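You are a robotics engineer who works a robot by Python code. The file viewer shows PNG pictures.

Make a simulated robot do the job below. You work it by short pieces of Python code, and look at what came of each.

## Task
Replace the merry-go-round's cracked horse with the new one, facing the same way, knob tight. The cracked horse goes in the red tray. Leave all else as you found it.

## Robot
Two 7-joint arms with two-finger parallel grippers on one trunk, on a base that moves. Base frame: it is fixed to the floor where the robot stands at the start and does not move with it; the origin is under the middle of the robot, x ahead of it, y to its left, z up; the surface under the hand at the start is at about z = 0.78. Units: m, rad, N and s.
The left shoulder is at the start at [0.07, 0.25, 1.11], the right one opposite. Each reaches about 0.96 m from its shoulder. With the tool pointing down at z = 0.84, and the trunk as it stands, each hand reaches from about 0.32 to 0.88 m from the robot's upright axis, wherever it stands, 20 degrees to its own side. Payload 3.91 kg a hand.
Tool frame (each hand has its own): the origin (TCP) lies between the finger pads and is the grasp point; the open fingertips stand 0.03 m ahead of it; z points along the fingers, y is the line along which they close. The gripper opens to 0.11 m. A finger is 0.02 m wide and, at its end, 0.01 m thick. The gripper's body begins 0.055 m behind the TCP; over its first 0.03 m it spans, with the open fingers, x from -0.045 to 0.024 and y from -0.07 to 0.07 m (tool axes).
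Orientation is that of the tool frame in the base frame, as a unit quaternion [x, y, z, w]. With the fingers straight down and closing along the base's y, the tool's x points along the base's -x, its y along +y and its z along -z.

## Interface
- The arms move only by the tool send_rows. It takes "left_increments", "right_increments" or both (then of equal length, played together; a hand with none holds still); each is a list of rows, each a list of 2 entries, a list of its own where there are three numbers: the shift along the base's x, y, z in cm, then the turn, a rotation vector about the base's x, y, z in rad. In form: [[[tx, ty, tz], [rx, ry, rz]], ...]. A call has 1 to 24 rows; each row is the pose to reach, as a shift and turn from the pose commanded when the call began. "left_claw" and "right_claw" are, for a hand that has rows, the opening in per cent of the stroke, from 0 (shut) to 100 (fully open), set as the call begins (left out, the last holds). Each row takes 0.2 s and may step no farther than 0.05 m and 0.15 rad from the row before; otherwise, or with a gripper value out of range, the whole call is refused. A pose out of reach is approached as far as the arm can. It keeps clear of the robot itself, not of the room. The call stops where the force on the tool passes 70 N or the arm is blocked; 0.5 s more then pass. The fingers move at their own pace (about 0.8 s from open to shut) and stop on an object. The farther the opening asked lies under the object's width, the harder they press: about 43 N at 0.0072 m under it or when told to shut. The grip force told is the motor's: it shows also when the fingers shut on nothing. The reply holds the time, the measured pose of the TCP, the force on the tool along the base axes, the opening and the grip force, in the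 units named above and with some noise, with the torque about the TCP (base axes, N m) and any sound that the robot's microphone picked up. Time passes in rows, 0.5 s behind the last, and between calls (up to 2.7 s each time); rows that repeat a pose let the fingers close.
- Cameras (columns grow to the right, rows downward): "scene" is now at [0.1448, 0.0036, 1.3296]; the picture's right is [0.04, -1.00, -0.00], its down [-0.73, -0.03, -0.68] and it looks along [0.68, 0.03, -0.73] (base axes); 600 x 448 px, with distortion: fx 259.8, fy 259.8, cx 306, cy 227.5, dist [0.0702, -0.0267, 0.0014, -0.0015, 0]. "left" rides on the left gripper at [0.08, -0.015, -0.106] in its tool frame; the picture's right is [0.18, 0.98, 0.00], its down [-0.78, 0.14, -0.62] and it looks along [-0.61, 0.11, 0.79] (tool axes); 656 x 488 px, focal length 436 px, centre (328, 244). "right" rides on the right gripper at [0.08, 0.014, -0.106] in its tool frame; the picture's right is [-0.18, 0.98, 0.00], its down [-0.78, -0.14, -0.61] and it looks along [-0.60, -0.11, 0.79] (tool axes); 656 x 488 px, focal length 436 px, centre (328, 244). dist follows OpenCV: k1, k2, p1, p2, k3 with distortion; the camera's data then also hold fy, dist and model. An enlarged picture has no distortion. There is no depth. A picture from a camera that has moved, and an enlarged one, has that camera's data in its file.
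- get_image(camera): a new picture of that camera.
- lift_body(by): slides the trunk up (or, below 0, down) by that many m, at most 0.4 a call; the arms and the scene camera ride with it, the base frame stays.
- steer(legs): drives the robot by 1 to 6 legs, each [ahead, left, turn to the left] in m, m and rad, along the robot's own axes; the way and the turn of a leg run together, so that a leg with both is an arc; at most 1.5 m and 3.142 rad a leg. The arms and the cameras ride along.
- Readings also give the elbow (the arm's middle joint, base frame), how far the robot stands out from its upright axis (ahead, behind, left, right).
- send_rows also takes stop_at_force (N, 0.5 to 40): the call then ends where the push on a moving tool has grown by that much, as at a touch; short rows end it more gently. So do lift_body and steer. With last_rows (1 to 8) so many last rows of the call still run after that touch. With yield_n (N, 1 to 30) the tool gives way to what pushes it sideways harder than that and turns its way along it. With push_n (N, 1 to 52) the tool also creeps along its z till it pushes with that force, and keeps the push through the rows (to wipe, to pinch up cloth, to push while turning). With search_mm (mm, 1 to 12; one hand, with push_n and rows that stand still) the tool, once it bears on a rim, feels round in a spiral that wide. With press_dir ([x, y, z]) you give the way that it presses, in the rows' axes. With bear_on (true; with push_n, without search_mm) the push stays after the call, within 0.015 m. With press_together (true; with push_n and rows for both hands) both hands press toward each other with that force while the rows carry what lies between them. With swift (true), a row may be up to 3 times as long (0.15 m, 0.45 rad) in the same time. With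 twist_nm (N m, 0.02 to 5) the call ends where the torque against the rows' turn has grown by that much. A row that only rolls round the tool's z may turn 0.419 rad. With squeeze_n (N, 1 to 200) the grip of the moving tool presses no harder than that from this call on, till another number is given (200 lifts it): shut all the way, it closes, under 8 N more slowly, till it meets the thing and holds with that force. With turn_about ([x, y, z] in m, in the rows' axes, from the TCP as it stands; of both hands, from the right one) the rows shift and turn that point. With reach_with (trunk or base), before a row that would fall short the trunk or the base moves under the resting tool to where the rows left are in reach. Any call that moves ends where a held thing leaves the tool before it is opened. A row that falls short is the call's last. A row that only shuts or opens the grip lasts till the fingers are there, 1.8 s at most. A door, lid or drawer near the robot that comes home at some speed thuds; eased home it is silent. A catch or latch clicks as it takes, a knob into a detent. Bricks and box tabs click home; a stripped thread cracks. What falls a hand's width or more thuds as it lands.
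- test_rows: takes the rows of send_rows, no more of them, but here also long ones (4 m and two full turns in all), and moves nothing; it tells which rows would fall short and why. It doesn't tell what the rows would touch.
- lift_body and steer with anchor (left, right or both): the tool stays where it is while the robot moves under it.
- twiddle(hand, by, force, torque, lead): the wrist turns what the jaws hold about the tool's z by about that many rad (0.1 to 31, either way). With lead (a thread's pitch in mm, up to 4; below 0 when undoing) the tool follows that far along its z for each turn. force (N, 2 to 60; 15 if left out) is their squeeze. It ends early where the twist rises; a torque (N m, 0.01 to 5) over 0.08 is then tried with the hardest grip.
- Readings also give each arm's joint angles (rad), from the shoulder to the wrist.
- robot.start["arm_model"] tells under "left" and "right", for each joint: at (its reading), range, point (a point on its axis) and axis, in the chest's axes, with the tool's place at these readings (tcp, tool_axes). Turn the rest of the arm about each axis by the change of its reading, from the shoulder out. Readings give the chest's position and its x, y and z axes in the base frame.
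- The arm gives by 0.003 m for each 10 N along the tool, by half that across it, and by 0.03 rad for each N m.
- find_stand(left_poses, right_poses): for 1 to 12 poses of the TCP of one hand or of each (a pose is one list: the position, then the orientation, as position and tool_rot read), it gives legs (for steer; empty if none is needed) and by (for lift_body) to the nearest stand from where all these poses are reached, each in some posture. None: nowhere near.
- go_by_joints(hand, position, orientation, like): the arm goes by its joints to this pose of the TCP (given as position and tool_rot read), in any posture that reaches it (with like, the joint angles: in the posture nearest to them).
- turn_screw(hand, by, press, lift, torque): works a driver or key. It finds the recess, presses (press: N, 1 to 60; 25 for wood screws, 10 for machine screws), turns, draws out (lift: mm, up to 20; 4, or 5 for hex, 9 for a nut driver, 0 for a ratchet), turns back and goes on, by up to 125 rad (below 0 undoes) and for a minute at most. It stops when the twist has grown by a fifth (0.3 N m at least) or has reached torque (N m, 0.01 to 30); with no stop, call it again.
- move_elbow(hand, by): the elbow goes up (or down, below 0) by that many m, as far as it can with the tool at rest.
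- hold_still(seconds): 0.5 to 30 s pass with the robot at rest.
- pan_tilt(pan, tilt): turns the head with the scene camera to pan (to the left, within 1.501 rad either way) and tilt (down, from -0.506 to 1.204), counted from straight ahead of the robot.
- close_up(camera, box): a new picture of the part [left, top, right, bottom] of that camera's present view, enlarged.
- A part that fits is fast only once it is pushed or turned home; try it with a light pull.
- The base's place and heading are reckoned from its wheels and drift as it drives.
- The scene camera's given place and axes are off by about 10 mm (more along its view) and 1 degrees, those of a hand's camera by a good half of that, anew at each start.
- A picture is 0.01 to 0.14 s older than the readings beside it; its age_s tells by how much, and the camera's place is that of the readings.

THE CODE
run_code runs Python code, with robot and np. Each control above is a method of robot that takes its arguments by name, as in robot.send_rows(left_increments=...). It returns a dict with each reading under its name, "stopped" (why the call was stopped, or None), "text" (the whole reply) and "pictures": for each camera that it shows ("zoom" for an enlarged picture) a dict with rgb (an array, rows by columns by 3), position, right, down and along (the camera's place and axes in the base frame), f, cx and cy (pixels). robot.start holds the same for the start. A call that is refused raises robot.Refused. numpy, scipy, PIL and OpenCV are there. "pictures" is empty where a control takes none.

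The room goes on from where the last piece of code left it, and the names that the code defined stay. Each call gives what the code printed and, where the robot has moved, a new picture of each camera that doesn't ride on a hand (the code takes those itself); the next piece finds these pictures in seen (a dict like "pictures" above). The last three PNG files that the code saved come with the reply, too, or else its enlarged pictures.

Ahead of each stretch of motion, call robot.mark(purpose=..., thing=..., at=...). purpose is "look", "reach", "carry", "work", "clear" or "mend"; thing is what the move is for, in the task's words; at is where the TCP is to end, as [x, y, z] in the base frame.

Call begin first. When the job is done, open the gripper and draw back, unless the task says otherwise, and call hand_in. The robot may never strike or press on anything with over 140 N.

Request:
begin()

```text
The code runs in /workdir/runs/start0.
time: 0.0
left_position: [0.4553, 0.206, 0.9991]
left_tool_rot: [0.0, 1.0, -0.001, -0.001]
left_force: [-0.4, -0.1, 0.0]
left_torque: [-0.03, 0.02, 0.0]
left_finger_gap: 0.1099
left_gripper_force: 0.1
left_joint angles: [1.264, 0.798, -0.956, 2.176, 1.611, -2.011, 1.321]
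left_elbow: [0.3518, 0.525, 1.0326]
right_position: [0.438, -0.2426, 1.056]
right_tool_rot: [0.0, 1.0, 0.0, 0.0]
right_force: [-0.2, -0.2, 0.3]
right_torque: [-0.04, -0.01, -0.03]
right_finger_gap: 0.1101
right_gripper_force: 0.0
right_joint angles: [1.436, 0.916, -0.979, 2.189, -1.347, 2.011, -1.845]
right_elbow: [0.3242, -0.5581, 1.0861]
trunk travel left (down, up): [-0.545, 0.395]
robot x, y, heading: [0.0003, -0.0015, 0.002]
stands out: [0.505, 0.29, 0.607, 0.638]
chest position: [0.0023, 0.0001, 1.1083]
chest axes: [[1.0, 0.0, -0.0035], [0.0, 1.0, 0.0001], [0.0035, -0.0001, 1.0]]
head pan, tilt: [0.042, 0.817]
at 0 s; pictures: scene
```

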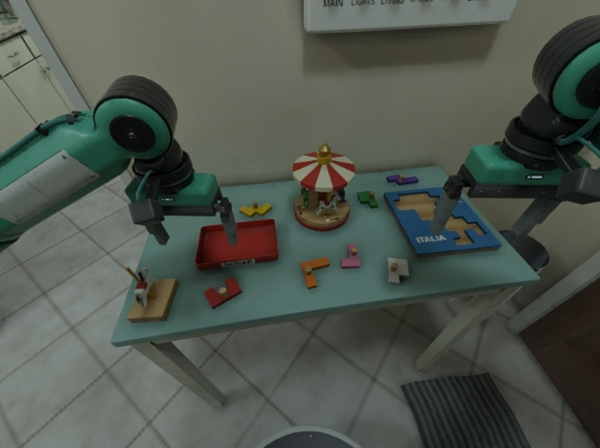

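```python
from PIL import Image
import cv2
def sv(p,name): Image.fromarray(np.asarray(p['rgb']).astype('uint8')).save(name)
print(robot.start.keys())
print(robot.start['arm_model'])
z1=robot.close_up(camera='scene',box=[274,138,374,238])['pictures']['zoom']; sv(z1,'z1.png')
z2=robot.close_up(camera='scene',box=[105,250,195,330])['pictures']['zoom']; sv(z2,'z2.png')
z3=robot.close_up(camera='scene',box=[170,150,430,320])['pictures']['zoom']; sv(z3,'z3.png')
for z in (z1,z2,z3): print({k:(v if k!='rgb' else v.shape) for k,v in z.items()})
```

```text
dict_keys(['stopped', 'text', 'time', 'left_position', 'left_tool_rot', 'left_force', 'left_torque', 'left_finger_gap', 'left_gripper_force', 'left_joint angles', 'left_elbow', 'right_position', 'right_tool_rot', 'right_force', 'right_torque', 'right_finger_gap', 'right_gripper_force', 'right_joint angles', 'right_elbow', 'trunk travel left (down, up)', 'robot x, y, heading', 'stands out', 'chest position', 'chest axes', 'head pan, tilt', 'pictures', 'arm_model'])
{'left': {'at': [1.26362, 0.79849, -0.95661, 2.17695, 1.61111, -2.01079, 1.32121], 'range': [[-1.15192, 2.96706], [-0.40143, 2.56563], [-2.56563, 2.56563], [0.03491, 2.51327], [-2.86234, 2.86234], [-2.00713, 2.00713], [-3.00197, 3.00197]], 'point': [[0.0661, 0.1746, 0.0005], [0.0661, 0.2502, 0.0005], [0.146, 0.3361, -0.0245], [0.3471, 0.5253, -0.0755], [0.3926, 0.4267, -0.0241], [0.4483, 0.2062, 0.0834], [0.4486, 0.2062, 0.0284]], 'axis': [[0.0, -1.0, 0.0001], [0.299, 0.0001, 0.9542], [-0.6659, -0.7162, 0.2088], [0.1495, -0.4023, -0.9032], [-0.2214, 0.8767, -0.4271], [-0.9689, -0.2474, -0.0056], [-0.0058, -0.0001, 1.0]], 'slides': [False, False, False, False, False, False, False], 'tcp': [0.4494, 0.2062, -0.1066], 'tool_axes': [[-1.0, -0.0004, -0.0058], [-0.0004, 1.0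, 0.0001], [0.0058, 0.0001, -1.0]]}, 'right': {'at': [1.43658, 0.91665, -0.9793, 2.18864, -1.34774, 2.0101, -1.84464], 'range': [[-1.15192, 2.96706], [-0.40143, 2.56563], [-2.56563, 2.56563], [0.03491, 2.51327], [-2.86234, 2.86234], [-2.00713, 2.00713], [-3.00197, 3.00197]], 'point': [[0.0661, -0.1742, 0.0006], [0.0661, -0.2498, 0.0006], [0.1385, -0.3451, -0.0089], [0.3219, -0.5572, -0.0218], [0.3688, -0.4611, 0.0329], [0.4298, -0.2418, 0.1402], [0.4301, -0.2418, 0.0852]], 'axis': [[0.0, -1.0, 0.0001], [-0.1304, -0.0001, -0.9915], [0.6033, -0.7936, -0.0792], [-0.3305, -0.3392, 0.8808], [0.2422, 0.8715, 0.4265], [-0.9627, 0.2705, -0.006], [0.0061, -0.0003, -1.0]], 'slides': [False, False, False, False, False, False, False], 'tcp': [0.4309, -0.2419, -0.0498], 'tool_axes': [[-1.0, 0.0, -0.0061], [0.0, 1.0, -0.0003], [0.0061, -0.0003, -1.0]]}}
{'position': array([0.1448, 0.0036, 1.3296]), 'right': array([ 4.190e-02, -9.991e-01, -3.000e-04]), 'down': array([-0.7305, -0.0304, -0.6823]), 'along': array([ 0.6817,  0.0288, -0.7311]), 'f': 1167.2, 'cx': 219.6, 'cy': 399.4, 'age_s': 0.129, 'rgb': (447, 600, 3)}
{'position': array([0.1448, 0.0036, 1.3296]), 'right': array([ 4.190e-02, -9.991e-01, -3.000e-04]), 'down': array([-0.7305, -0.0304, -0.6823]), 'along': array([ 0.6817,  0.0288, -0.7311]), 'f': 1477.5, 'cx': 1160.6, 'cy': -123.0, 'age_s': 0.129, 'rgb': (447, 600, 3)}
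{'position': array([0.1448, 0.0036, 1.3296]), 'right': array([ 4.190e-02, -9.991e-01, -3.000e-04]), 'down': array([-0.7305, -0.0304, -0.6823]), 'along': array([ 0.6817,  0.0288, -0.7311]), 'f': 609.0, 'cx': 312.8, 'cy': 206.3, 'age_s': 0.129, 'rgb': (447, 600, 3)}
at 0 s; pictures: z1.png, z2.png, z3.png
```

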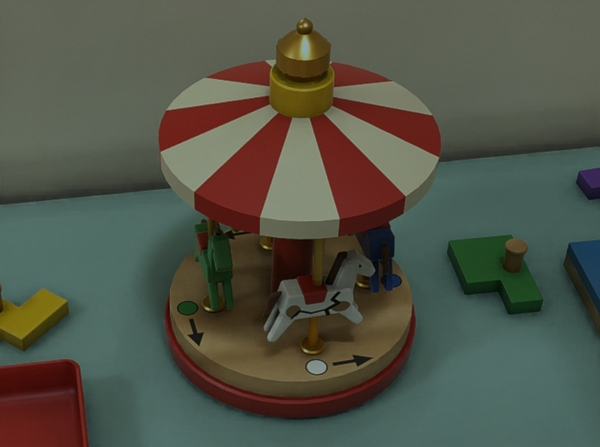

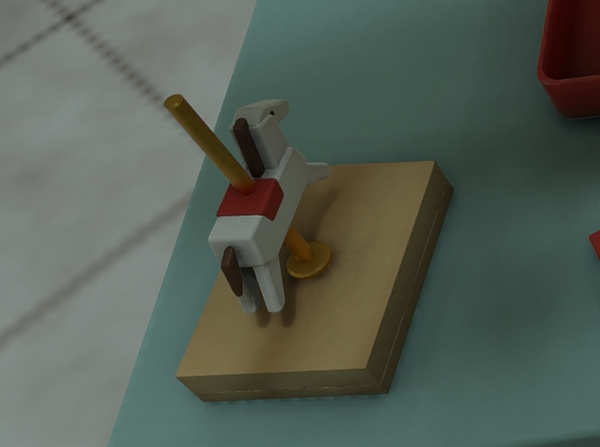

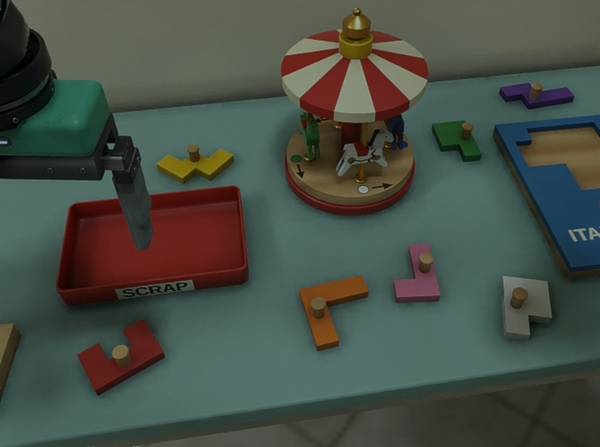

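```python
pl=robot.get_image(camera='left')['pictures']['left']; sv(pl,'l.png')
pr=robot.get_image(camera='right')['pictures']['right']; sv(pr,'r.png')
z4=robot.close_up(camera='scene',box=[290,180,356,235])['pictures']['zoom']; sv(z4,'z4.png')
for z in (pl,pr,z4): print({k:(v if k!='rgb' else v.shape) for k,v in z.items()})
print({k:(v if k!='rgb' else v.shape) for k,v in robot.start['pictures']['scene'].items()})
```

```text
{'position': array([0.3768, 0.1917, 1.1063]), 'right': array([-0.1801,  0.9836, -0.    ]), 'down': array([0.7769, 0.1423, 0.6134]), 'along': array([ 0.6033,  0.1104, -0.7898]), 'f': 436.2, 'cx': 328.0, 'cy': 244.0, 'age_s': 0.109, 'rgb': (488, 656, 3)}
{'position': array([ 0.3571, -0.2288,  1.162 ]), 'right': array([0.1785, 0.9839, 0.001 ]), 'down': array([ 0.7763, -0.1415,  0.6142]), 'along': array([ 0.6045, -0.1089, -0.7891]), 'f': 436.2, 'cx': 328.0, 'cy': 244.0, 'age_s': 0.112, 'rgb': (488, 656, 3)}
{'position': array([0.1448, 0.0036, 1.3296]), 'right': array([ 4.190e-02, -9.991e-01, -3.000e-04]), 'down': array([-0.7305, -0.0304, -0.6823]), 'along': array([ 0.6817,  0.0288, -0.7311]), 'f': 2114.0, 'cx': 161.8, 'cy': 385.5, 'age_s': 0.129, 'rgb': (447, 600, 3)}
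{'position': array([0.1448, 0.0036, 1.3296]), 'right': array([ 4.190e-02, -9.991e-01, -3.000e-04]), 'down': array([-0.7305, -0.0304, -0.6823]), 'along': array([ 0.6817,  0.0288, -0.7311]), 'f': 259.8, 'cx': 306.0, 'cy': 227.5, 'fy': 259.8, 'dist': array([ 0.0702, -0.0267,  0.0014, -0.0015,  0.    ]), 'model': 'radial', 'age_s': 0.129, 'rgb': (448, 600, 3)}
at 0 s; pictures: l.png, r.png, z4.png
```

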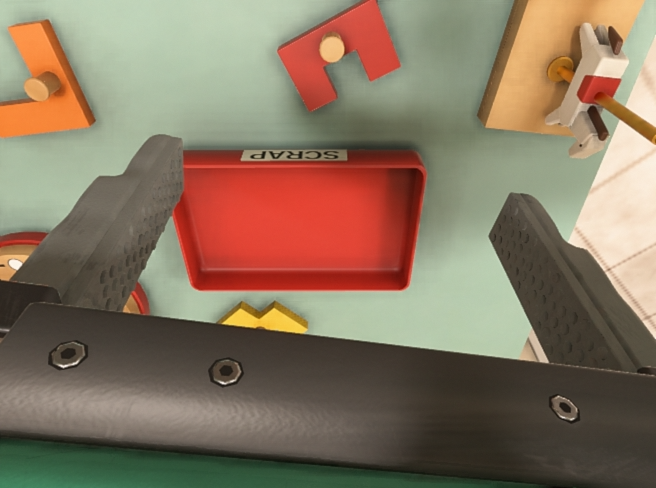

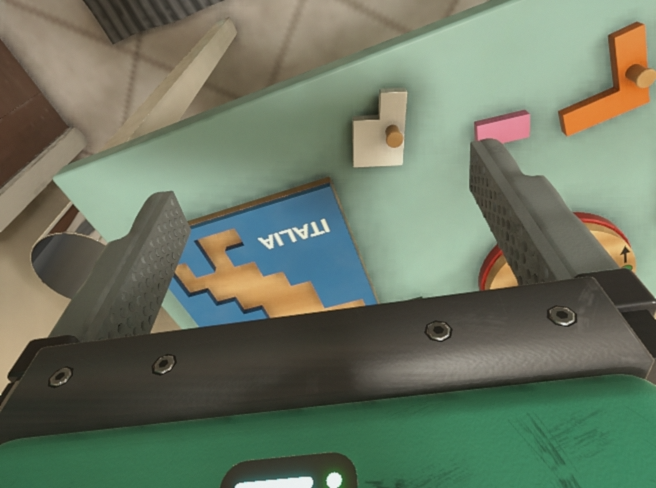

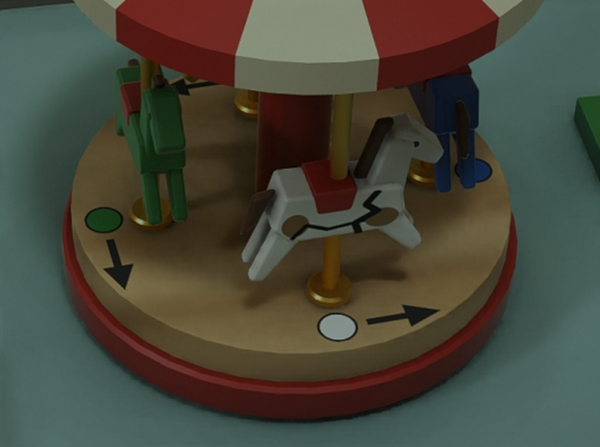

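```python
from scipy.spatial.transform import Rotation as R
def ray(p,u,v):
    if 'dist' in p and p.get('dist') is not None:
        K=np.array([[p['f'],0,p['cx']],[0,p.get('fy',p['f']),p['cy']],[0,0,1]])
        x,y=cv2.undistortPoints(np.array([[[u,v]]],float),K,np.array(p['dist']))[0,0]
    else: x,y=(u-p['cx'])/p['f'],(v-p['cy'])/p['f']
    d=np.array(p['along'])+x*np.array(p['right'])+y*np.array(p['down'])
    return np.array(p['position'],float),d/np.linalg.norm(d)
def onz(p,u,v,z):
    o,d=ray(p,u,v); return o+d*(z-o[2])/d[2]
def tri(*obs):
    A=np.zeros((3,3));b=np.zeros(3);rs=[ray(*o) for o in obs]
    for o,d in rs:
        M=np.eye(3)-np.outer(d,d);A+=M;b+=M@o
    X=np.linalg.solve(A,b)
    return X,[round(float(np.linalg.norm(np.cross(X-o,d))),4) for o,d in rs]
def proj(p,X):
    d=np.array(X,float)-p['position']
    z=d@p['along']
    return np.stack([p['cx']+p['f']*(d@p['right'])/z,p['cy']+p['f']*(d@p['down'])/z],-1)
np.set_printoptions(precision=4,suppress=True)
print('red peg',tri((z3,121,353),(pl,332,46)))
print('orange peg',tri((z3,318,303),(pl,36,88),(pr,645,76)),tri((pl,36,88),(pr,645,76)))
print('white peg',tri((z3,521,293),(pr,395,140)))
print('flange',tri((z2,309,259),(pl,562,69)))
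print('stand corner',tri((z2,435,161),(pl,485,126)))
print('orange corner', tri((z3,318,346),(pl,45,19),(pr,643,23)), tri((pl,45,19),(pr,643,23)))
for n,(u,v) in dict(front=(290,418),left=(164,320),right=(416,320)).items(): print(n,onz(z1,u,v,0.78))
```

```text
red peg (array([0.4523, 0.2105, 0.7741]), [0.0025, 0.0025])
orange peg (array([0.512 , 0.0099, 0.7932]), [0.0058, 0.0041, 0.002]) (array([0.5134, 0.0075, 0.7957]), [0.0007, 0.0007])
white peg (array([ 0.5295, -0.2002,  0.7954]), [0.0027, 0.0027])
flange (array([0.4445, 0.3887, 0.7492]), [0.0029, 0.0029])
stand corner (array([0.5043, 0.3577, 0.7346]), [0.0004, 0.0004])
orange corner (array([0.4742, 0.0106, 0.7695]), [0.0043, 0.0018, 0.0041]) (array([0.4755, 0.0097, 0.772 ]), [0.0021, 0.0021])
front [ 0.643  -0.0201  0.78  ]
left [0.7303 0.0666 0.78  ]
right [ 0.7375 -0.1066  0.78  ]
at 0 s; pictures: none, as the robot has not moved
```

```python
from scipy.optimize import least_squares
def fitcirc(P):
    P=np.array(P)[:,:2]
    r=least_squares(lambda q:np.linalg.norm(P-q[:2],axis=1)-q[2],[*P.mean(0),0.05]);return r.x,np.abs(r.fun).max()
def onaxis(p,u,v,c):
    o,d=ray(p,u,v); t=((np.array(c[:2])-o[:2])@d[:2])/(d[:2]@d[:2]); return o+t*d
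for z0 in (0.76,0.77,0.78):
    c,e=fitcirc([onz(z4,u,v,z0) for u,v in [(290,419),(200,405),(120,355),(75,290),(400,395),(470,345),(508,285)]])
    print(z0,c,e,'top',onaxis(z1,305,18,c))
    for zz in np.arange(0.90,0.97,0.01):
        cc,e=fitcirc([onz(z1,u,v,zz) for u,v in [(159,140),(195,190),(260,218),(339,220),(404,198),(437,160),(440,135),(168,108)]])
        if abs(cc[0]-c[0])<0.008: print('   canopy rim',zz,cc,e)
z5=robot.close_up(camera='scene',box=[300,138,350,176])['pictures']['zoom']; sv(z5,'z5.png')
z6=robot.close_up(camera='left',box=[470,0,656,170])['pictures']['zoom']; sv(z6,'z6.png')
print(robot.test_rows(right_increments=[[[30,22,2],[0,0,0]],[[30,22,-9],[0,0,0]]])['text'])
print(robot.test_rows(left_increments=[[[24,-24,0],[0,0,0]],[[24,-24,-11],[0,0,0]]])['text'])
```

```text
0.76 [ 0.7469 -0.0197  0.0845] 0.0019991519942729324 top [ 0.7469 -0.0188  0.9982]
   canopy rim 0.92 [ 0.7499 -0.0196  0.0854] 0.0011433159753596461
0.77 [ 0.7363 -0.0193  0.0831] 0.001964054522662073 top [ 0.7364 -0.0184  1.0041]
   canopy rim 0.93 [ 0.7351 -0.019   0.0833] 0.001115402987177494
0.78 [ 0.7258 -0.0189  0.0816] 0.0019289570501769826 top [ 0.7258 -0.018   1.0099]
   canopy rim 0.9400000000000001 [ 0.7203 -0.0184  0.0812] 0.0010874899994112175
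every row is in reach
every row is in reach
at 0 s; pictures: scene, z5.png, z6.png
```

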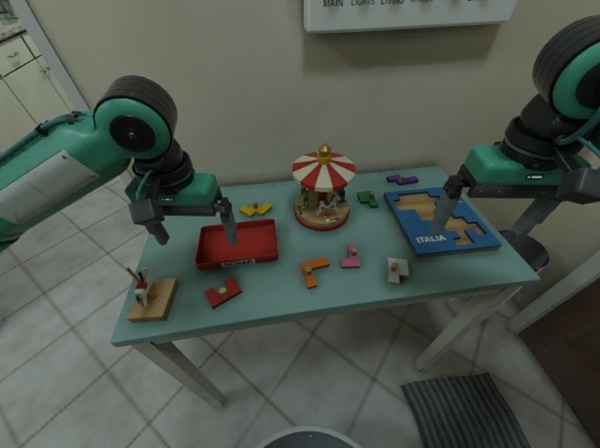

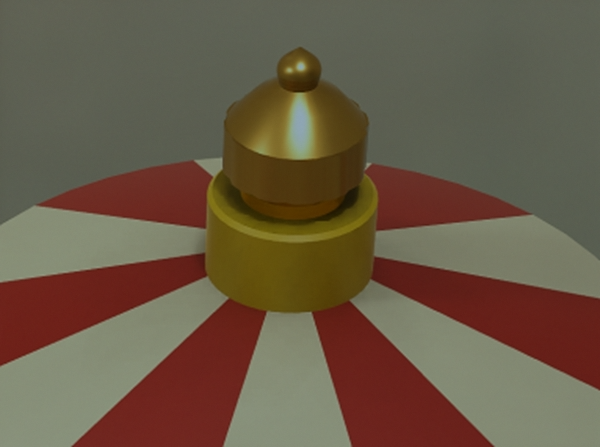

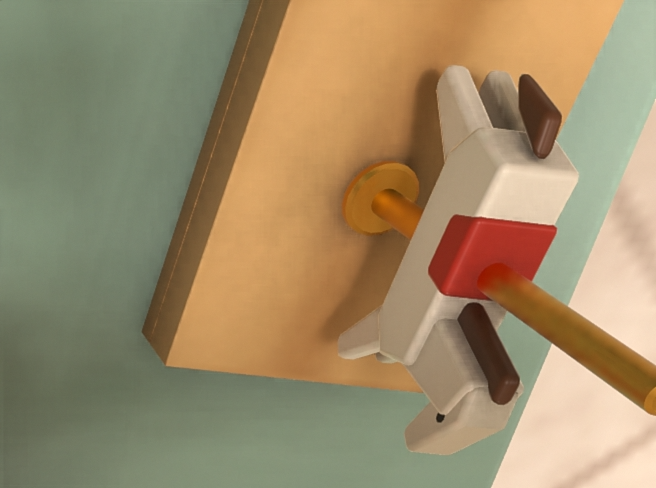

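```python
z7=robot.close_up(camera='scene',box=[280,0,530,186])['pictures']['zoom']; sv(z7,'z7.png')
z8=robot.close_up(camera='scene',box=[0,0,300,224])['pictures']['zoom']; sv(z8,'z8.png')
z9=robot.close_up(camera='scene',box=[400,150,600,350])['pictures']['zoom']; sv(z9,'z9.png')
ps=robot.start['pictures']['scene']
for uv in [(222,187),(441,166),(538,281),(111,343)]: print(onz(ps,*uv,0.77))
```

```text
[0.8438 0.3198 0.77  ]
[ 0.999  -0.4609  0.77  ]
[ 0.5153 -0.5385  0.77  ]
[0.3308 0.4067 0.77  ]
at 0 s; pictures: z7.png, z8.png, z9.png
```

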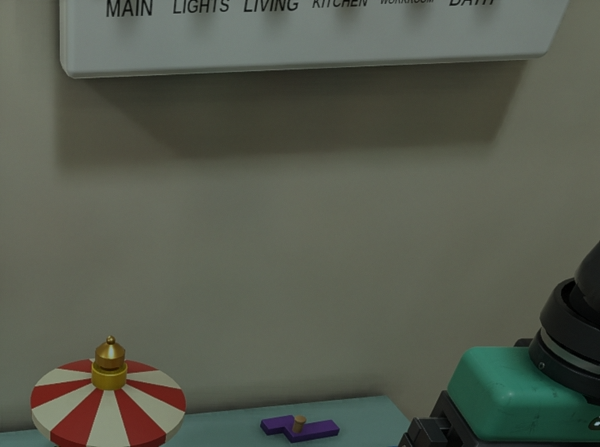

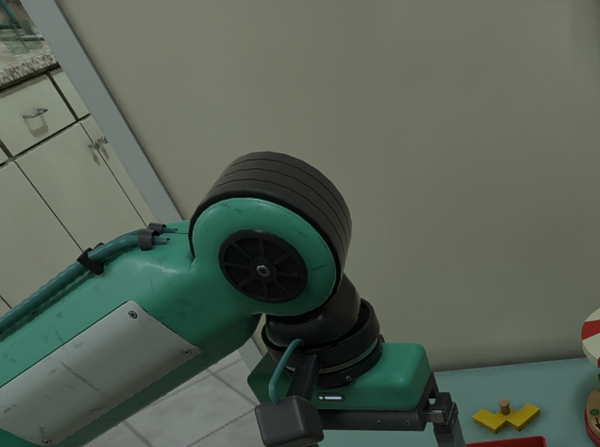

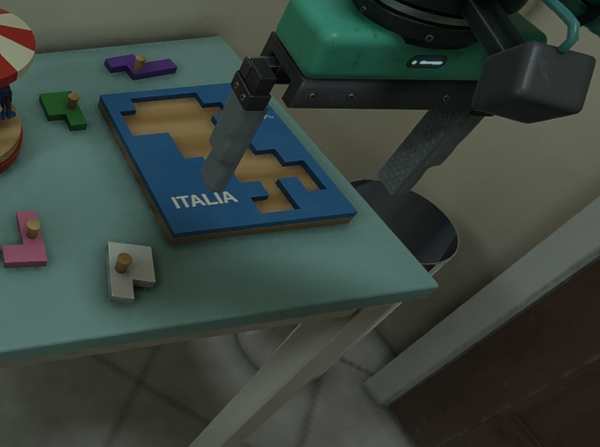

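```python
print('wall foot',onz(z8,250,368,0.0),onz(z9,368,385,0.0))
def cu(cam,box,name=None):
    p=robot.close_up(camera=cam,box=[int(round(b)) for b in box])['pictures']['zoom']
    if name: sv(p,name)
    return p
rf1=cu('right',[90,180,226,281]); rf2=cu('right',[440,130,576,231])
lf1=cu('left',[80,125,216,226]); lf2=cu('left',[470,180,606,281])
Image.fromarray(np.hstack([rf1['rgb'],rf2['rgb']])).save('a.png')
Image.fromarray(np.hstack([lf1['rgb'],lf2['rgb']])).save('b.png')
S0=robot.start
for z in (rf1,rf2,lf1,lf2): print(z['f'],z['cx'],z['cy'],z['position'],z['along'])
```

```text
wall foot [1.795  1.5133 0.    ] [ 0.762  -0.9974  0.    ]
2104.0 1148.0 309.1 [ 0.3571 -0.2288  1.162 ] [ 0.6045 -0.1089 -0.7891]
2104.0 -540.2 550.3 [ 0.3571 -0.2288  1.162 ] [ 0.6045 -0.1089 -0.7891]
2104.0 1196.2 574.4 [0.3768 0.1917 1.1063] [ 0.6033  0.1104 -0.7898]
2104.0 -684.9 309.1 [0.3768 0.1917 1.1063] [ 0.6033  0.1104 -0.7898]
at 0 s; pictures: a.png, b.png
```

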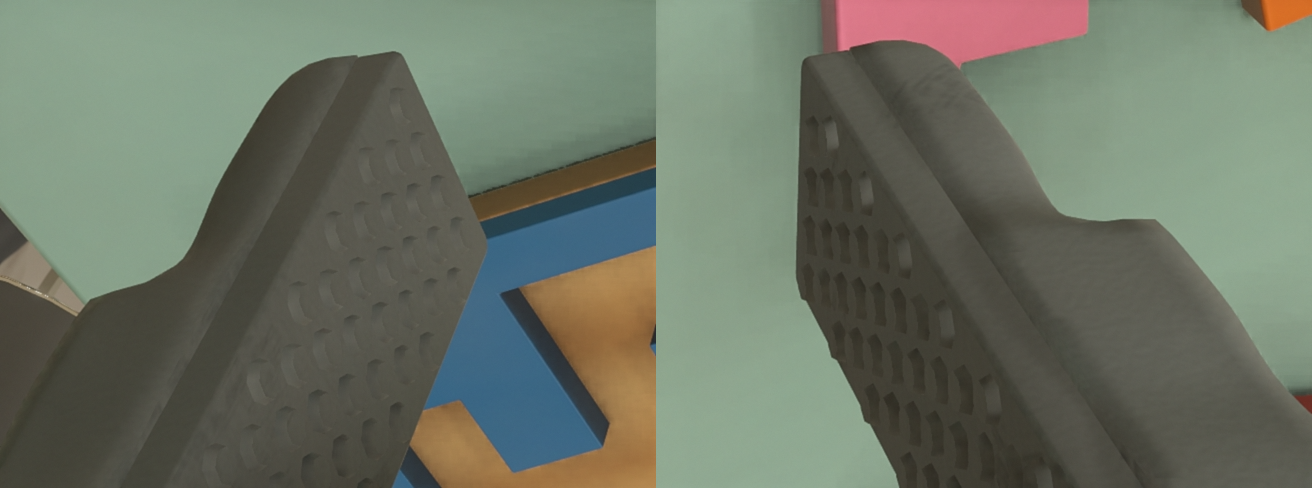

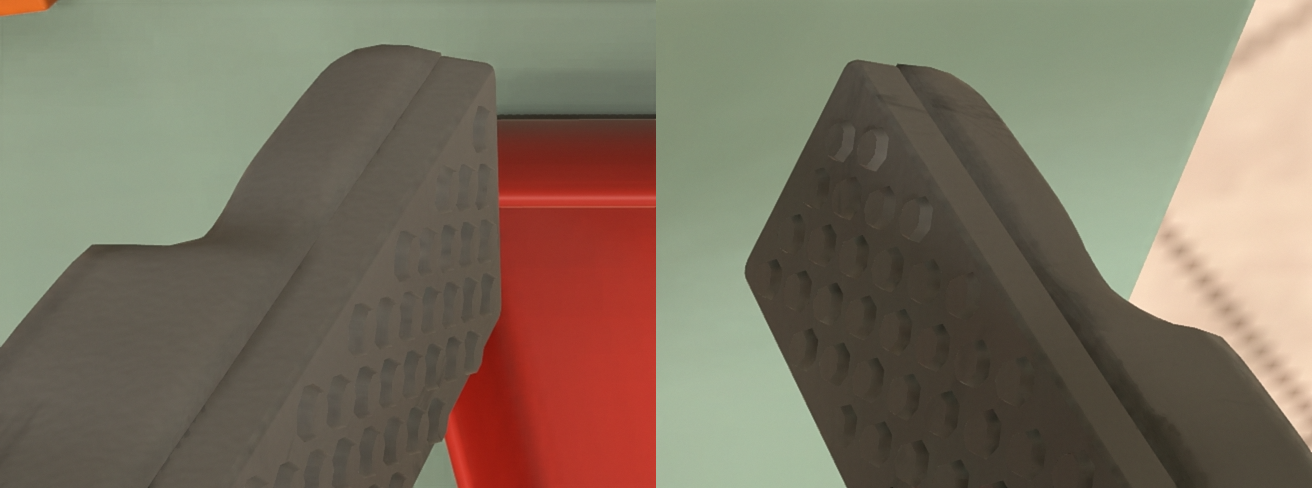

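```python
def pose(s,h): return np.array(s[h+'_position'],float),R.from_quat(s[h+'_tool_rot'])
def totool(p,s,h):
    t,r=pose(s,h); q=dict(p)
    q['position']=r.inv().apply(p['position']-t)
    for k in('right','down','along'): q[k]=r.inv().apply(p[k])
    return q
def ony(p,u,v,y):
    o,d=ray(p,u,v); return o+d*(y-o[1])/d[1]
FT={'right':[(rf1,401,51,-1,1),(rf1,489,247,-1,-1),(rf2,802-656,58,1,1),(rf2,796-656,282,1,-1)],
    'left':[(lf1,495,64,-1,1),(lf1,501,318,-1,-1),(lf2,850-656,59,1,1),(lf2,743-656,272,1,-1)]}
for h in FT:
    q=totool(FT[h][0][0],S0,h); print(h,q['position'],q['right'],q['down'],q['along'])
    for p,u,v,sy,sx in FT[h]: print('  ',ony(totool(p,S0,h),u,v,sy*0.055))
r_=robot.get_image(camera='right'); print(r_.keys()); print(r_['text'])
```

```text
right [ 0.0809  0.0138 -0.106 ] [-0.1785  0.9839 -0.001 ] [-0.7763 -0.1415 -0.6142] [-0.6045 -0.1089  0.7891]
   [ 0.0113 -0.055   0.029 ]
   [-0.0067 -0.055   0.0286]
   [0.     0.055  0.0507]
   [-0.0212  0.055   0.0512]
left [ 0.0787 -0.0145 -0.107 ] [ 0.1801  0.9836 -0.0016] [-0.7757  0.1411 -0.6152] [-0.6049  0.112   0.7884]
   [ 0.0015 -0.055   0.0449]
   [-0.0215 -0.055   0.0449]
   [0.0186 0.055  0.0112]
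   [0.0011 0.055  0.011 ]
dict_keys(['stopped', 'text', 'taken', 'pictures'])
taken
at 0 s; pictures: none, as the robot has not moved
```

```python
def ortho(M):
    u,_,vt=np.linalg.svd(M);return u@vt
NOM={'right':(np.array([0.0805,0.0142,-0.1063]),ortho(np.array([[-0.179,0.9838,0],[-0.776,-0.1413,-0.6147],[-0.6047,-0.1101,0.7888]]).T)),
     'left':(np.array([0.0798,-0.0146,-0.1063]),ortho(np.array([[0.180,0.9837,0],[-0.776,0.1418,-0.6147],[-0.6047,0.1107,0.7888]]).T))}
CAL={'right':np.zeros(6),'left':np.zeros(6),'scene':np.zeros(6)}
def camtool(h,c=None):
    c=CAL[h] if c is None else c
    return NOM[h][0]+c[:3],R.from_rotvec(c[3:]).as_matrix()@NOM[h][1]
def setcam(p,o,M):
    q=dict(p);q['position']=o;q['right'],q['down'],q['along']=M[:,0],M[:,1],M[:,2];return q
def toolfrompic(p,h):
    M=ortho(np.array([p['right'],p['down'],p['along']]).T); Rt=M@NOM[h][1].T
    return p['position']-Rt@NOM[h][0],Rt
def fix(p,h,c=None):
    c=CAL[h] if c is None else c
    if h=='scene':
        M=ortho(np.array([p['right'],p['down'],p['along']]).T)
        return setcam(p,p['position']+c[:3],R.from_rotvec(c[3:]).as_matrix()@M)
    t,Rt=toolfrompic(p,h); o,M=camtool(h,c)
    return setcam(p,t+Rt@o,Rt@M)
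def intool(p,h,c=None): return setcam(p,*camtool(h,c))
print(toolfrompic(pl,'left'),toolfrompic(pr,'right'))
s1=cu('scene',[290,235,420,300]); l1=cu('left',[0,0,200,150]); r1=cu('right',[456,10,656,160]); r2=cu('right',[280,70,480,220])
s2=cu('scene',[185,215,295,315]); l2=cu('left',[230,0,490,195])
def grid(ps,name,n=2):
    ims=[np.pad(p['rgb'],((0,488-p['rgb'].shape[0]),(0,656-p['rgb'].shape[1]),(0,0))) for p in ps]
    while len(ims)%n: ims.append(np.zeros_like(ims[0]))
    Image.fromarray(np.vstack([np.hstack(ims[i:i+n]) for i in range(0,len(ims),n)]).astype('uint8')).save(name)
grid([s1,l1],'a.png');grid([r1,r2],'b.png');grid([s2,l2],'c.png')
```

```text
(array([0.4564, 0.2063, 0.9999]), array([[-1.    , -0.0002, -0.0016],
       [-0.0002,  1.    , -0.0004],
       [ 0.0016, -0.0004, -1.    ]])) (array([ 0.4376, -0.2428,  1.0557]), array([[-1.    , -0.0006, -0.0004],
       [-0.0006,  1.    ,  0.0011],
       [ 0.0004,  0.0011, -1.    ]]))
at 0 s; pictures: a.png, b.png, c.png
```

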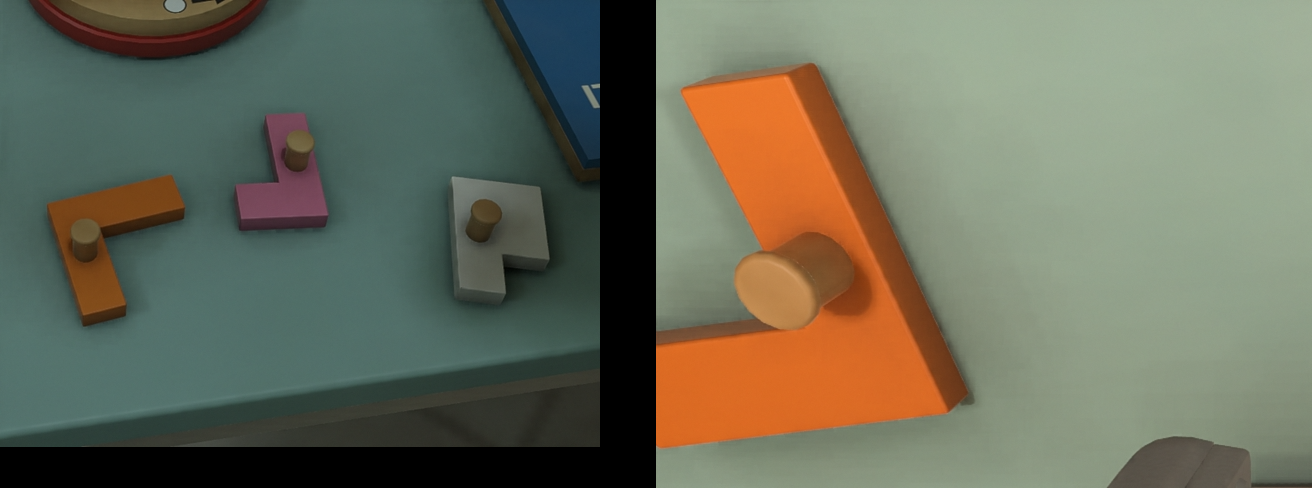

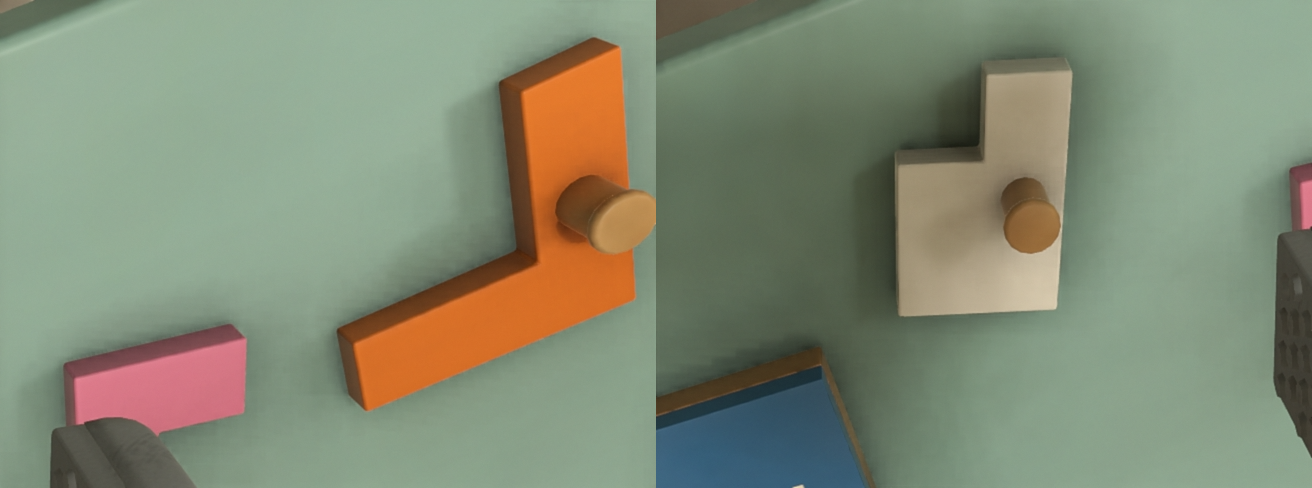

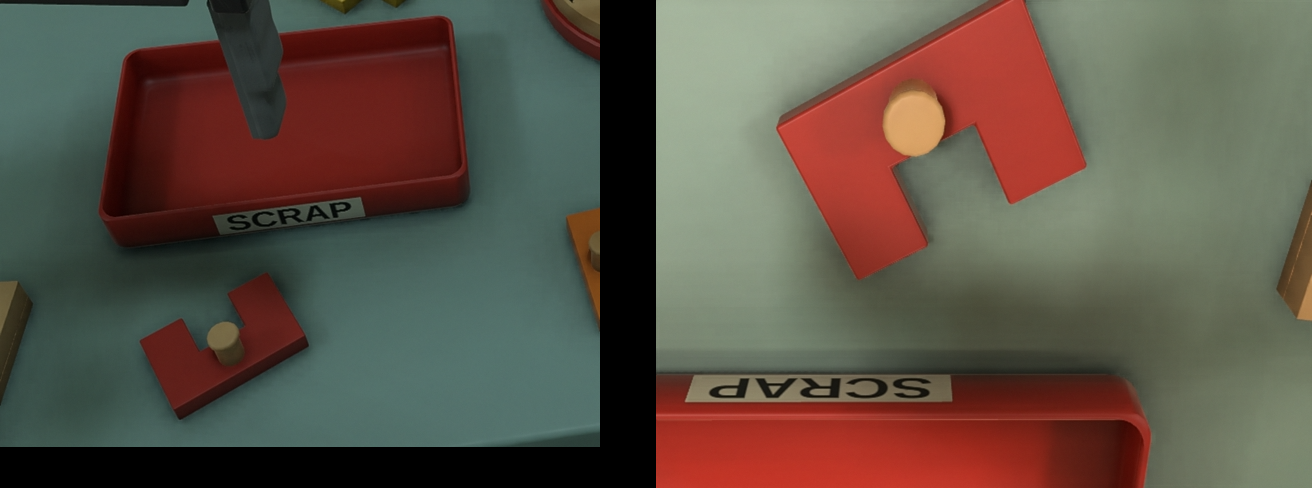

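```python
S,L,Rr='scene','left','right'
OBS={ # name: (plane group, [(cam,pic,u,v)])
'o1':('top',[(S,s1,123,304),(L,l1,682-656,91),(Rr,r1,522,90)]),
'o2':('top',[(S,s1,81,311),(L,l1,790-656,74),(Rr,r1,620,47)]),
'o3':('top',[(S,s1,48,203),(L,l1,948-656,413),(Rr,r1,635,299)]),
'o4':('top',[(S,s1,173,177),(Rr,r1,367,411)]),
'o5':('top',[(S,s1,184,207),(Rr,r1,355,341)]),
'op':('peg',[(S,s1,85,233),(L,l1,776-656,289),(Rr,r1,625,222)]),
'p1':('top',[(S,s1,238,218),(Rr,r1,246,337)]),
'p2':('top',[(S,s1,326,216),(Rr,r1,75,377)]),
'w1':('top',[(S,s1,452,177),(Rr,r2,1057-656,309)]),
'w2':('top',[(S,s1,541,186),(Rr,r2,900-656,317)]),
'w3':('top',[(S,s1,457,290),(Rr,r2,1072-656,70)]),
'w4':('top',[(S,s1,549,259),(Rr,r2,897-656,165)]),
'wp':('peg',[(S,s1,486,212),(Rr,r2,1032-656,226)]),
'r1':('top',[(S,s2,140,341),(L,l2,1086-656,166)]),
'r2':('top',[(S,s2,181,319),(L,l2,1011-656,205)]),
'r3':('top',[(S,s2,267,273),(L,l2,859-656,280)]),
'r4':('top',[(S,s2,306,335),(L,l2,777-656,128)]),
'rp':('peg',[(S,s2,223,336),(L,l2,914-656,124)]),
'lab1':(None,[(S,s2,213,216),(L,l2,952-656,402)]),
'lab2':(None,[(S,s2,363,197),(L,l2,686-656,402)]),
'st1':(None,[(S,z2,435,161),(L,z6,167,366)]),
'st0':('table',[(S,z2,454,188),(L,z6,142,332)]),
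'sad':(None,[(S,z2,244,187),(L,z6,492,278)]),
}
def bundle(verbose=True):
    names=list(OBS); groups=sorted({g for g,_ in OBS.values() if g})
    X0=[tri(*[(fix(p,h),u,v) for h,p,u,v in OBS[n][1]])[0] for n in names]
    g0=[np.mean([X0[i][2] for i,n in enumerate(names) if OBS[n][0]==g]) for g in groups]
    x0=np.r_[CAL[S],CAL[L],CAL[Rr],0.01,0.03,0.0,g0,np.ravel(X0)]
    def res(x):
        c={S:x[:6],L:x[6:12],Rr:x[12:18]};w,zt,dy=x[18:21];G=dict(zip(groups,x[21:21+len(groups)]));X=x[21+len(groups):].reshape(-1,3)
        r=[*(c[S][:3]/0.01),*(c[S][3:]/0.015),*(c[L][:3]/0.005),*(c[L][3:]/0.008),*(c[Rr][:3]/0.005),*(c[Rr][3:]/0.008),(w-0.01)/0.001,(zt-0.03)/0.002,dy/0.0005]
        for h in FT:
            for e in FT[h]:
                p,u,v,sy,sx=e[:5]; gap=e[5] if len(e)>5 else 0.11
                r+=list((proj(intool(p,h,c[h]),[sx*w,sy*(gap/2+dy),zt])-[u,v])/p['f']/0.0012)
        for i,n in enumerate(names):
            g,ob=OBS[n]
            if g: r.append((X[i][2]-G[g])/0.0004)
            for h,p,u,v in ob: r+=list((proj(fix(p,h,c[h]),X[i])-[u,v])/p['f']/0.0015)
        return np.array(r)
    s=least_squares(res,x0,x_scale=0.01);x=s.x
    CAL[S],CAL[L],CAL[Rr]=x[:6],x[6:12],x[12:18]
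    sd=np.sqrt(np.diag(np.linalg.inv(s.jac.T@s.jac)))
    if verbose:
        print('rms',np.sqrt(np.mean(s.fun**2)),'max',np.abs(s.fun).max());print(CAL);print('sd',sd[:18]);print('finger',x[18:21],dict(zip(groups,x[21:21+len(groups)].round(4))))
    return dict(zip(names,x[21+len(groups):].reshape(-1,3)))
PT=bundle()
for k,v in PT.items(): print(k,v)
```

```text
rms 0.45219198284430867 max 1.7988074561277247
{'right': array([ 0.0028,  0.0033, -0.0064, -0.0019, -0.001 , -0.0004]), 'left': array([-0.0053, -0.007 ,  0.0071, -0.0066,  0.004 , -0.0019]), 'scene': array([ 0.0103, -0.0049, -0.0053,  0.0145, -0.0074, -0.0093])}
sd [0.0046 0.0041 0.0035 0.0048 0.0086 0.0034 0.001  0.0009 0.0019 0.0047
 0.0056 0.0028 0.001  0.0009 0.002  0.0043 0.0044 0.0027]
finger [0.0096 0.0297 0.0001] {'peg': np.float64(0.8031), 'table': np.float64(0.7743), 'top': np.float64(0.7835)}
o1 [ 0.4816 -0.0085  0.7836]
o2 [0.4751 0.0132 0.7835]
o3 [0.5434 0.0339 0.7834]
o4 [ 0.5636 -0.0342  0.7835]
o5 [ 0.5419 -0.0403  0.7835]
op [0.5119 0.0126 0.8031]
p1 [ 0.5354 -0.0701  0.7834]
p2 [ 0.5384 -0.117   0.7834]
w1 [ 0.5661 -0.1885  0.7835]
w2 [ 0.5604 -0.2356  0.7835]
w3 [ 0.4948 -0.1789  0.7834]
w4 [ 0.5131 -0.2294  0.7835]
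wp [ 0.5287 -0.1953  0.8031]
r1 [0.4588 0.2527 0.7835]
r2 [0.4728 0.2347 0.7834]
r3 [0.5021 0.1956 0.7834]
r4 [0.4644 0.1669 0.7834]
rp [0.4519 0.2024 0.8031]
lab1 [0.5304 0.2294 0.7952]
lab2 [0.5464 0.1489 0.7928]
st1 [0.4869 0.3242 0.7936]
st0 [0.4857 0.3226 0.7743]
sad [0.4384 0.3556 0.8501]
at 0 s; pictures: none, as the robot has not moved
```

```python
ZT=0.775
f4,f1,f5=fix(z4,S),fix(z1,S),fix(z5,S)
c,e=fitcirc([onz(f4,u,v,ZT) for u,v in [(290,419),(200,405),(120,355),(75,290),(400,395),(470,345),(508,285)]]);print(c,e)
def circ(c,r,z,n=72): 
    a=np.linspace(0,2*np.pi,n);return np.c_[c[0]+r*np.cos(a),c[1]+r*np.sin(a),np.full(n,z)]
def draw(p,curves,col=(0,255,255)):
    q=dict(p);im=np.ascontiguousarray(p['rgb']).astype('uint8').copy()
    for C in curves:
        uv=proj(p,np.atleast_2d(C))
        for u,v in uv:
            if abs(u)<5000 and abs(v)<5000: cv2.circle(im,(int(u*16),int(v*16)),12,col,-1,cv2.LINE_AA,4)
    q['rgb']=im;return q
print('top',onaxis(f5,299,47,c))
def hcirc(p,ul,ur,v,c):
    a=onaxis(p,(ul+ur)/2,v,c); return a,(ur-ul)/2/p['f']*((a-p['position'])@p['along'])
print('knob top edge',hcirc(f5,224,369,126,c));print('knob low edge',hcirc(f5,223,365,168,c));print('hub top',hcirc(f5,207,378,200,c));print('hub low',hcirc(f5,205,374,266,c))
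print('canopy rim',hcirc(f1,159,441,137,c)); print('deck',hcirc(f4,72,508,205,c)); print('base',hcirc(f4,63,517,235,c))
print('new pole top',onaxis(fix(z2,S),175,102,PT['sad']),'flange',onaxis(fix(z2,S),309,258,PT['sad']))
print(tri((fix(z2,S),309,258),(fix(z6,L),382,198)))

LAST=dict(robot.start)
def upd(r):
    LAST.update({k:v for k,v in r.items() if k!='pictures'});return r
def rep(r,h):
    print(h,'stopped',r['stopped'],'p',r[h+'_position'],'yaw',round(yawof(h),3),'F',r[h+'_force'],'T',r[h+'_torque'],'gap',r[h+'_finger_gap'],'grip',r[h+'_gripper_force'],'q',r[h+'_joint angles'],[ (k,r[k]) for k in r if k not in robot.start])
DOWN=R.from_quat([0,1,0,0])
def Rz(a): return R.from_rotvec([0,0,a])
def yawof(h): return (R.from_quat(LAST[h+'_tool_rot'])*DOWN.inv()).as_rotvec()[2]
CMD={h:(np.array(robot.start[h+'_position']),DOWN) for h in (L,Rr)}
from scipy.interpolate import PchipInterpolator
def mkrows(h,pts,rot=None,v=0.16,n=None,hold=0,rfrac=(0,1)):
    p0,r0=CMD[h];rot=r0 if rot is None else rot
    P=np.vstack([p0,np.atleast_2d(pts)]);d=np.r_[0,np.cumsum(np.linalg.norm(np.diff(P,axis=0),axis=1)+1e-9)]
    rv=(rot*r0.inv()).as_rotvec()
    if n is None: n=int(min(24-hold,max(3,np.ceil(d[-1]/v/0.2),np.ceil(np.linalg.norm(rv)*1.55/0.145/(rfrac[1]-rfrac[0])))))
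    f=PchipInterpolator(d/d[-1],P);t=np.arange(1,n+1)/n;sm=lambda t:3*t**2-2*t**3
    s=sm(t);sr=sm(np.clip((t-rfrac[0])/(rfrac[1]-rfrac[0]),0,1))
    rows=[[((f(a)-p0)*100).tolist(),(rv*b).tolist()] for a,b in zip(s,sr)]
    return rows+[rows[-1]]*hold,(P[-1],rot)
def go(h,pts,rot=None,claw=None,v=0.16,n=None,hold=0,rfrac=(0,1),test=False,**kw):
    rows,end=mkrows(h,pts,rot,v,n,hold,rfrac)
    a={h+'_increments':rows}
    if test: print(robot.test_rows(**a)['text']);return
    if claw is not None:a[h+'_claw']=claw
    r=upd(robot.send_rows(**a,**kw))
    CMD[h]=end if not r['stopped'] else (np.array(r[h+'_position']),end[1] if (pose(r,h)[1]*end[1].inv()).magnitude()<0.01 else pose(r,h)[1])
    rep(r,h);return r
go(Rr,[[0.70,-0.035,1.065]],test=True)
```

```text
[ 0.7431 -0.0217  0.0818] 0.0018501316250507521
top [ 0.743  -0.0236  1.0062]
knob top edge (array([ 0.743 , -0.0238,  0.9883]), np.float64(0.015190221073868972))
knob low edge (array([ 0.743 , -0.0236,  0.9785]), np.float64(0.015039899979004286))
hub top (array([ 0.743 , -0.0236,  0.9709]), np.float64(0.018264609118220743))
hub low (array([ 0.743 , -0.0235,  0.9547]), np.float64(0.018371410942453665))
canopy rim (array([ 0.743 , -0.0239,  0.93  ]), np.float64(0.0832860415410125))
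deck (array([ 0.7431, -0.022 ,  0.8017]), np.float64(0.08070689363847336))
base (array([ 0.7431, -0.0224,  0.7867]), np.float64(0.08520441240923753))
new pole top [0.4388 0.3553 0.9049] flange [0.4387 0.3554 0.7974]
(array([0.4373, 0.354 , 0.7999]), [0.0003, 0.0003])
every row is in reach
at 0 s; pictures: scene
```

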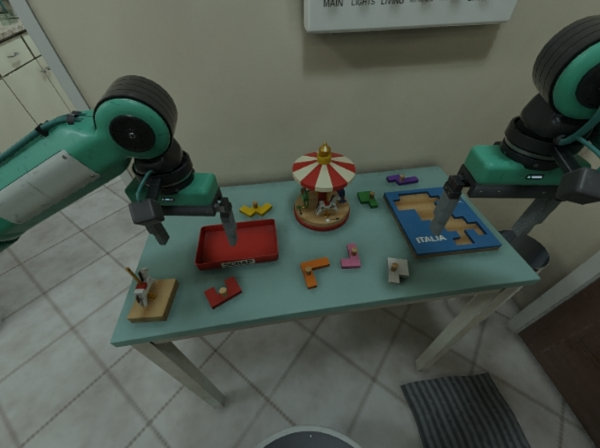

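```python
robot.mark(purpose='reach',thing='knob',at=[0.743,-0.0236,1.004])
r=go(Rr,[[0.733,-0.026,1.05]],claw=50,v=0.18)
ra=robot.get_image(camera='right')['pictures']['right'];sv(ra,'a.png')
rb=cu('right',[215,40,435,204],'b.png'); Sb=dict(LAST)
```

```text
right stopped None p [0.7334, -0.0255, 1.0506] yaw 0.0 F [-0.7, 0.1, 0.8] T [0.01, 0.03, -0.02] gap 0.0555 grip 0.1 q [1.724, 0.117, -1.464, 0.92, -1.524, 1.759, -2.327] [("right joints allow a turn about the tool's z of", [5.236, -0.524])]
at 3 s; pictures: scene, a.png, b.png
```

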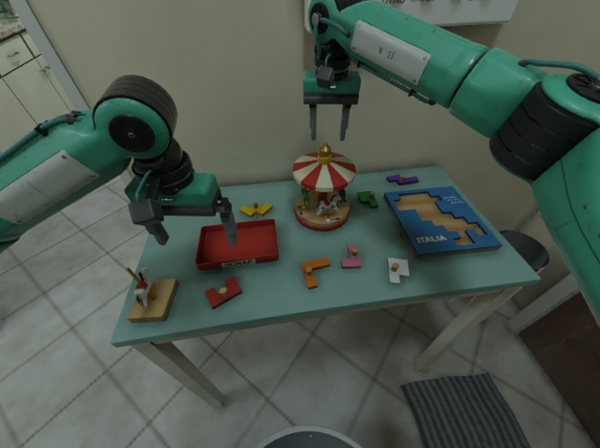

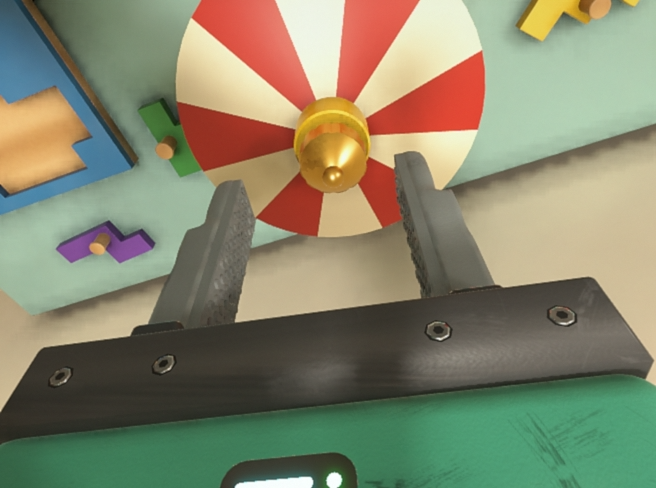

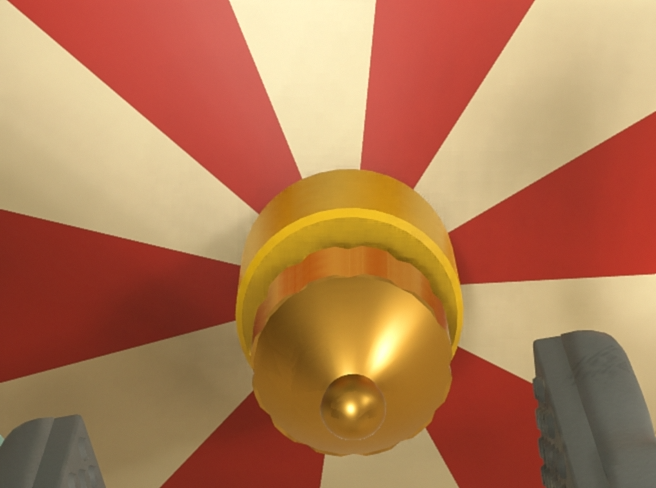

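```python
rc=cu('right',[200,140,430,311]); rd=cu('right',[170,0,500,245]); re_=cu('right',[30,90,270,268]); s3=cu('scene',[285,105,375,172]); s4=cu('scene',[350,160,440,227]); s5=cu('scene',[287,142,361,197])
grid([rc,s3],'a.png');grid([rd,s5],'b.png');grid([re_,s4],'c.png')
print(tri((fix(rb,Rr),353,406),(fix(z5,S),299,70)))
print(s3['position'],s3['along'],LAST['chest position'],LAST['chest axes'],LAST['robot x, y, heading'])
for p in (ra,rb,rc,rd,re_): print(toolfrompic(p,Rr)[0])
```

```text
(array([ 0.7374, -0.023 ,  1.0041]), [0.0006, 0.0006])
[0.1459 0.005  1.3295] [ 0.681   0.028  -0.7317] [0.0052, -0.0001, 1.1093] [[1.0, 0.0, -0.0044], [0.0, 1.0, -0.0009], [0.0044, 0.0009, 1.0]] [0.0003, -0.0015, 0.002]
[ 0.7324 -0.0265  1.0513]
[ 0.7324 -0.0265  1.0513]
[ 0.7324 -0.0265  1.0513]
[ 0.7324 -0.0265  1.0513]
[ 0.7324 -0.0265  1.0513]
at 3 s; pictures: a.png, b.png, c.png
```

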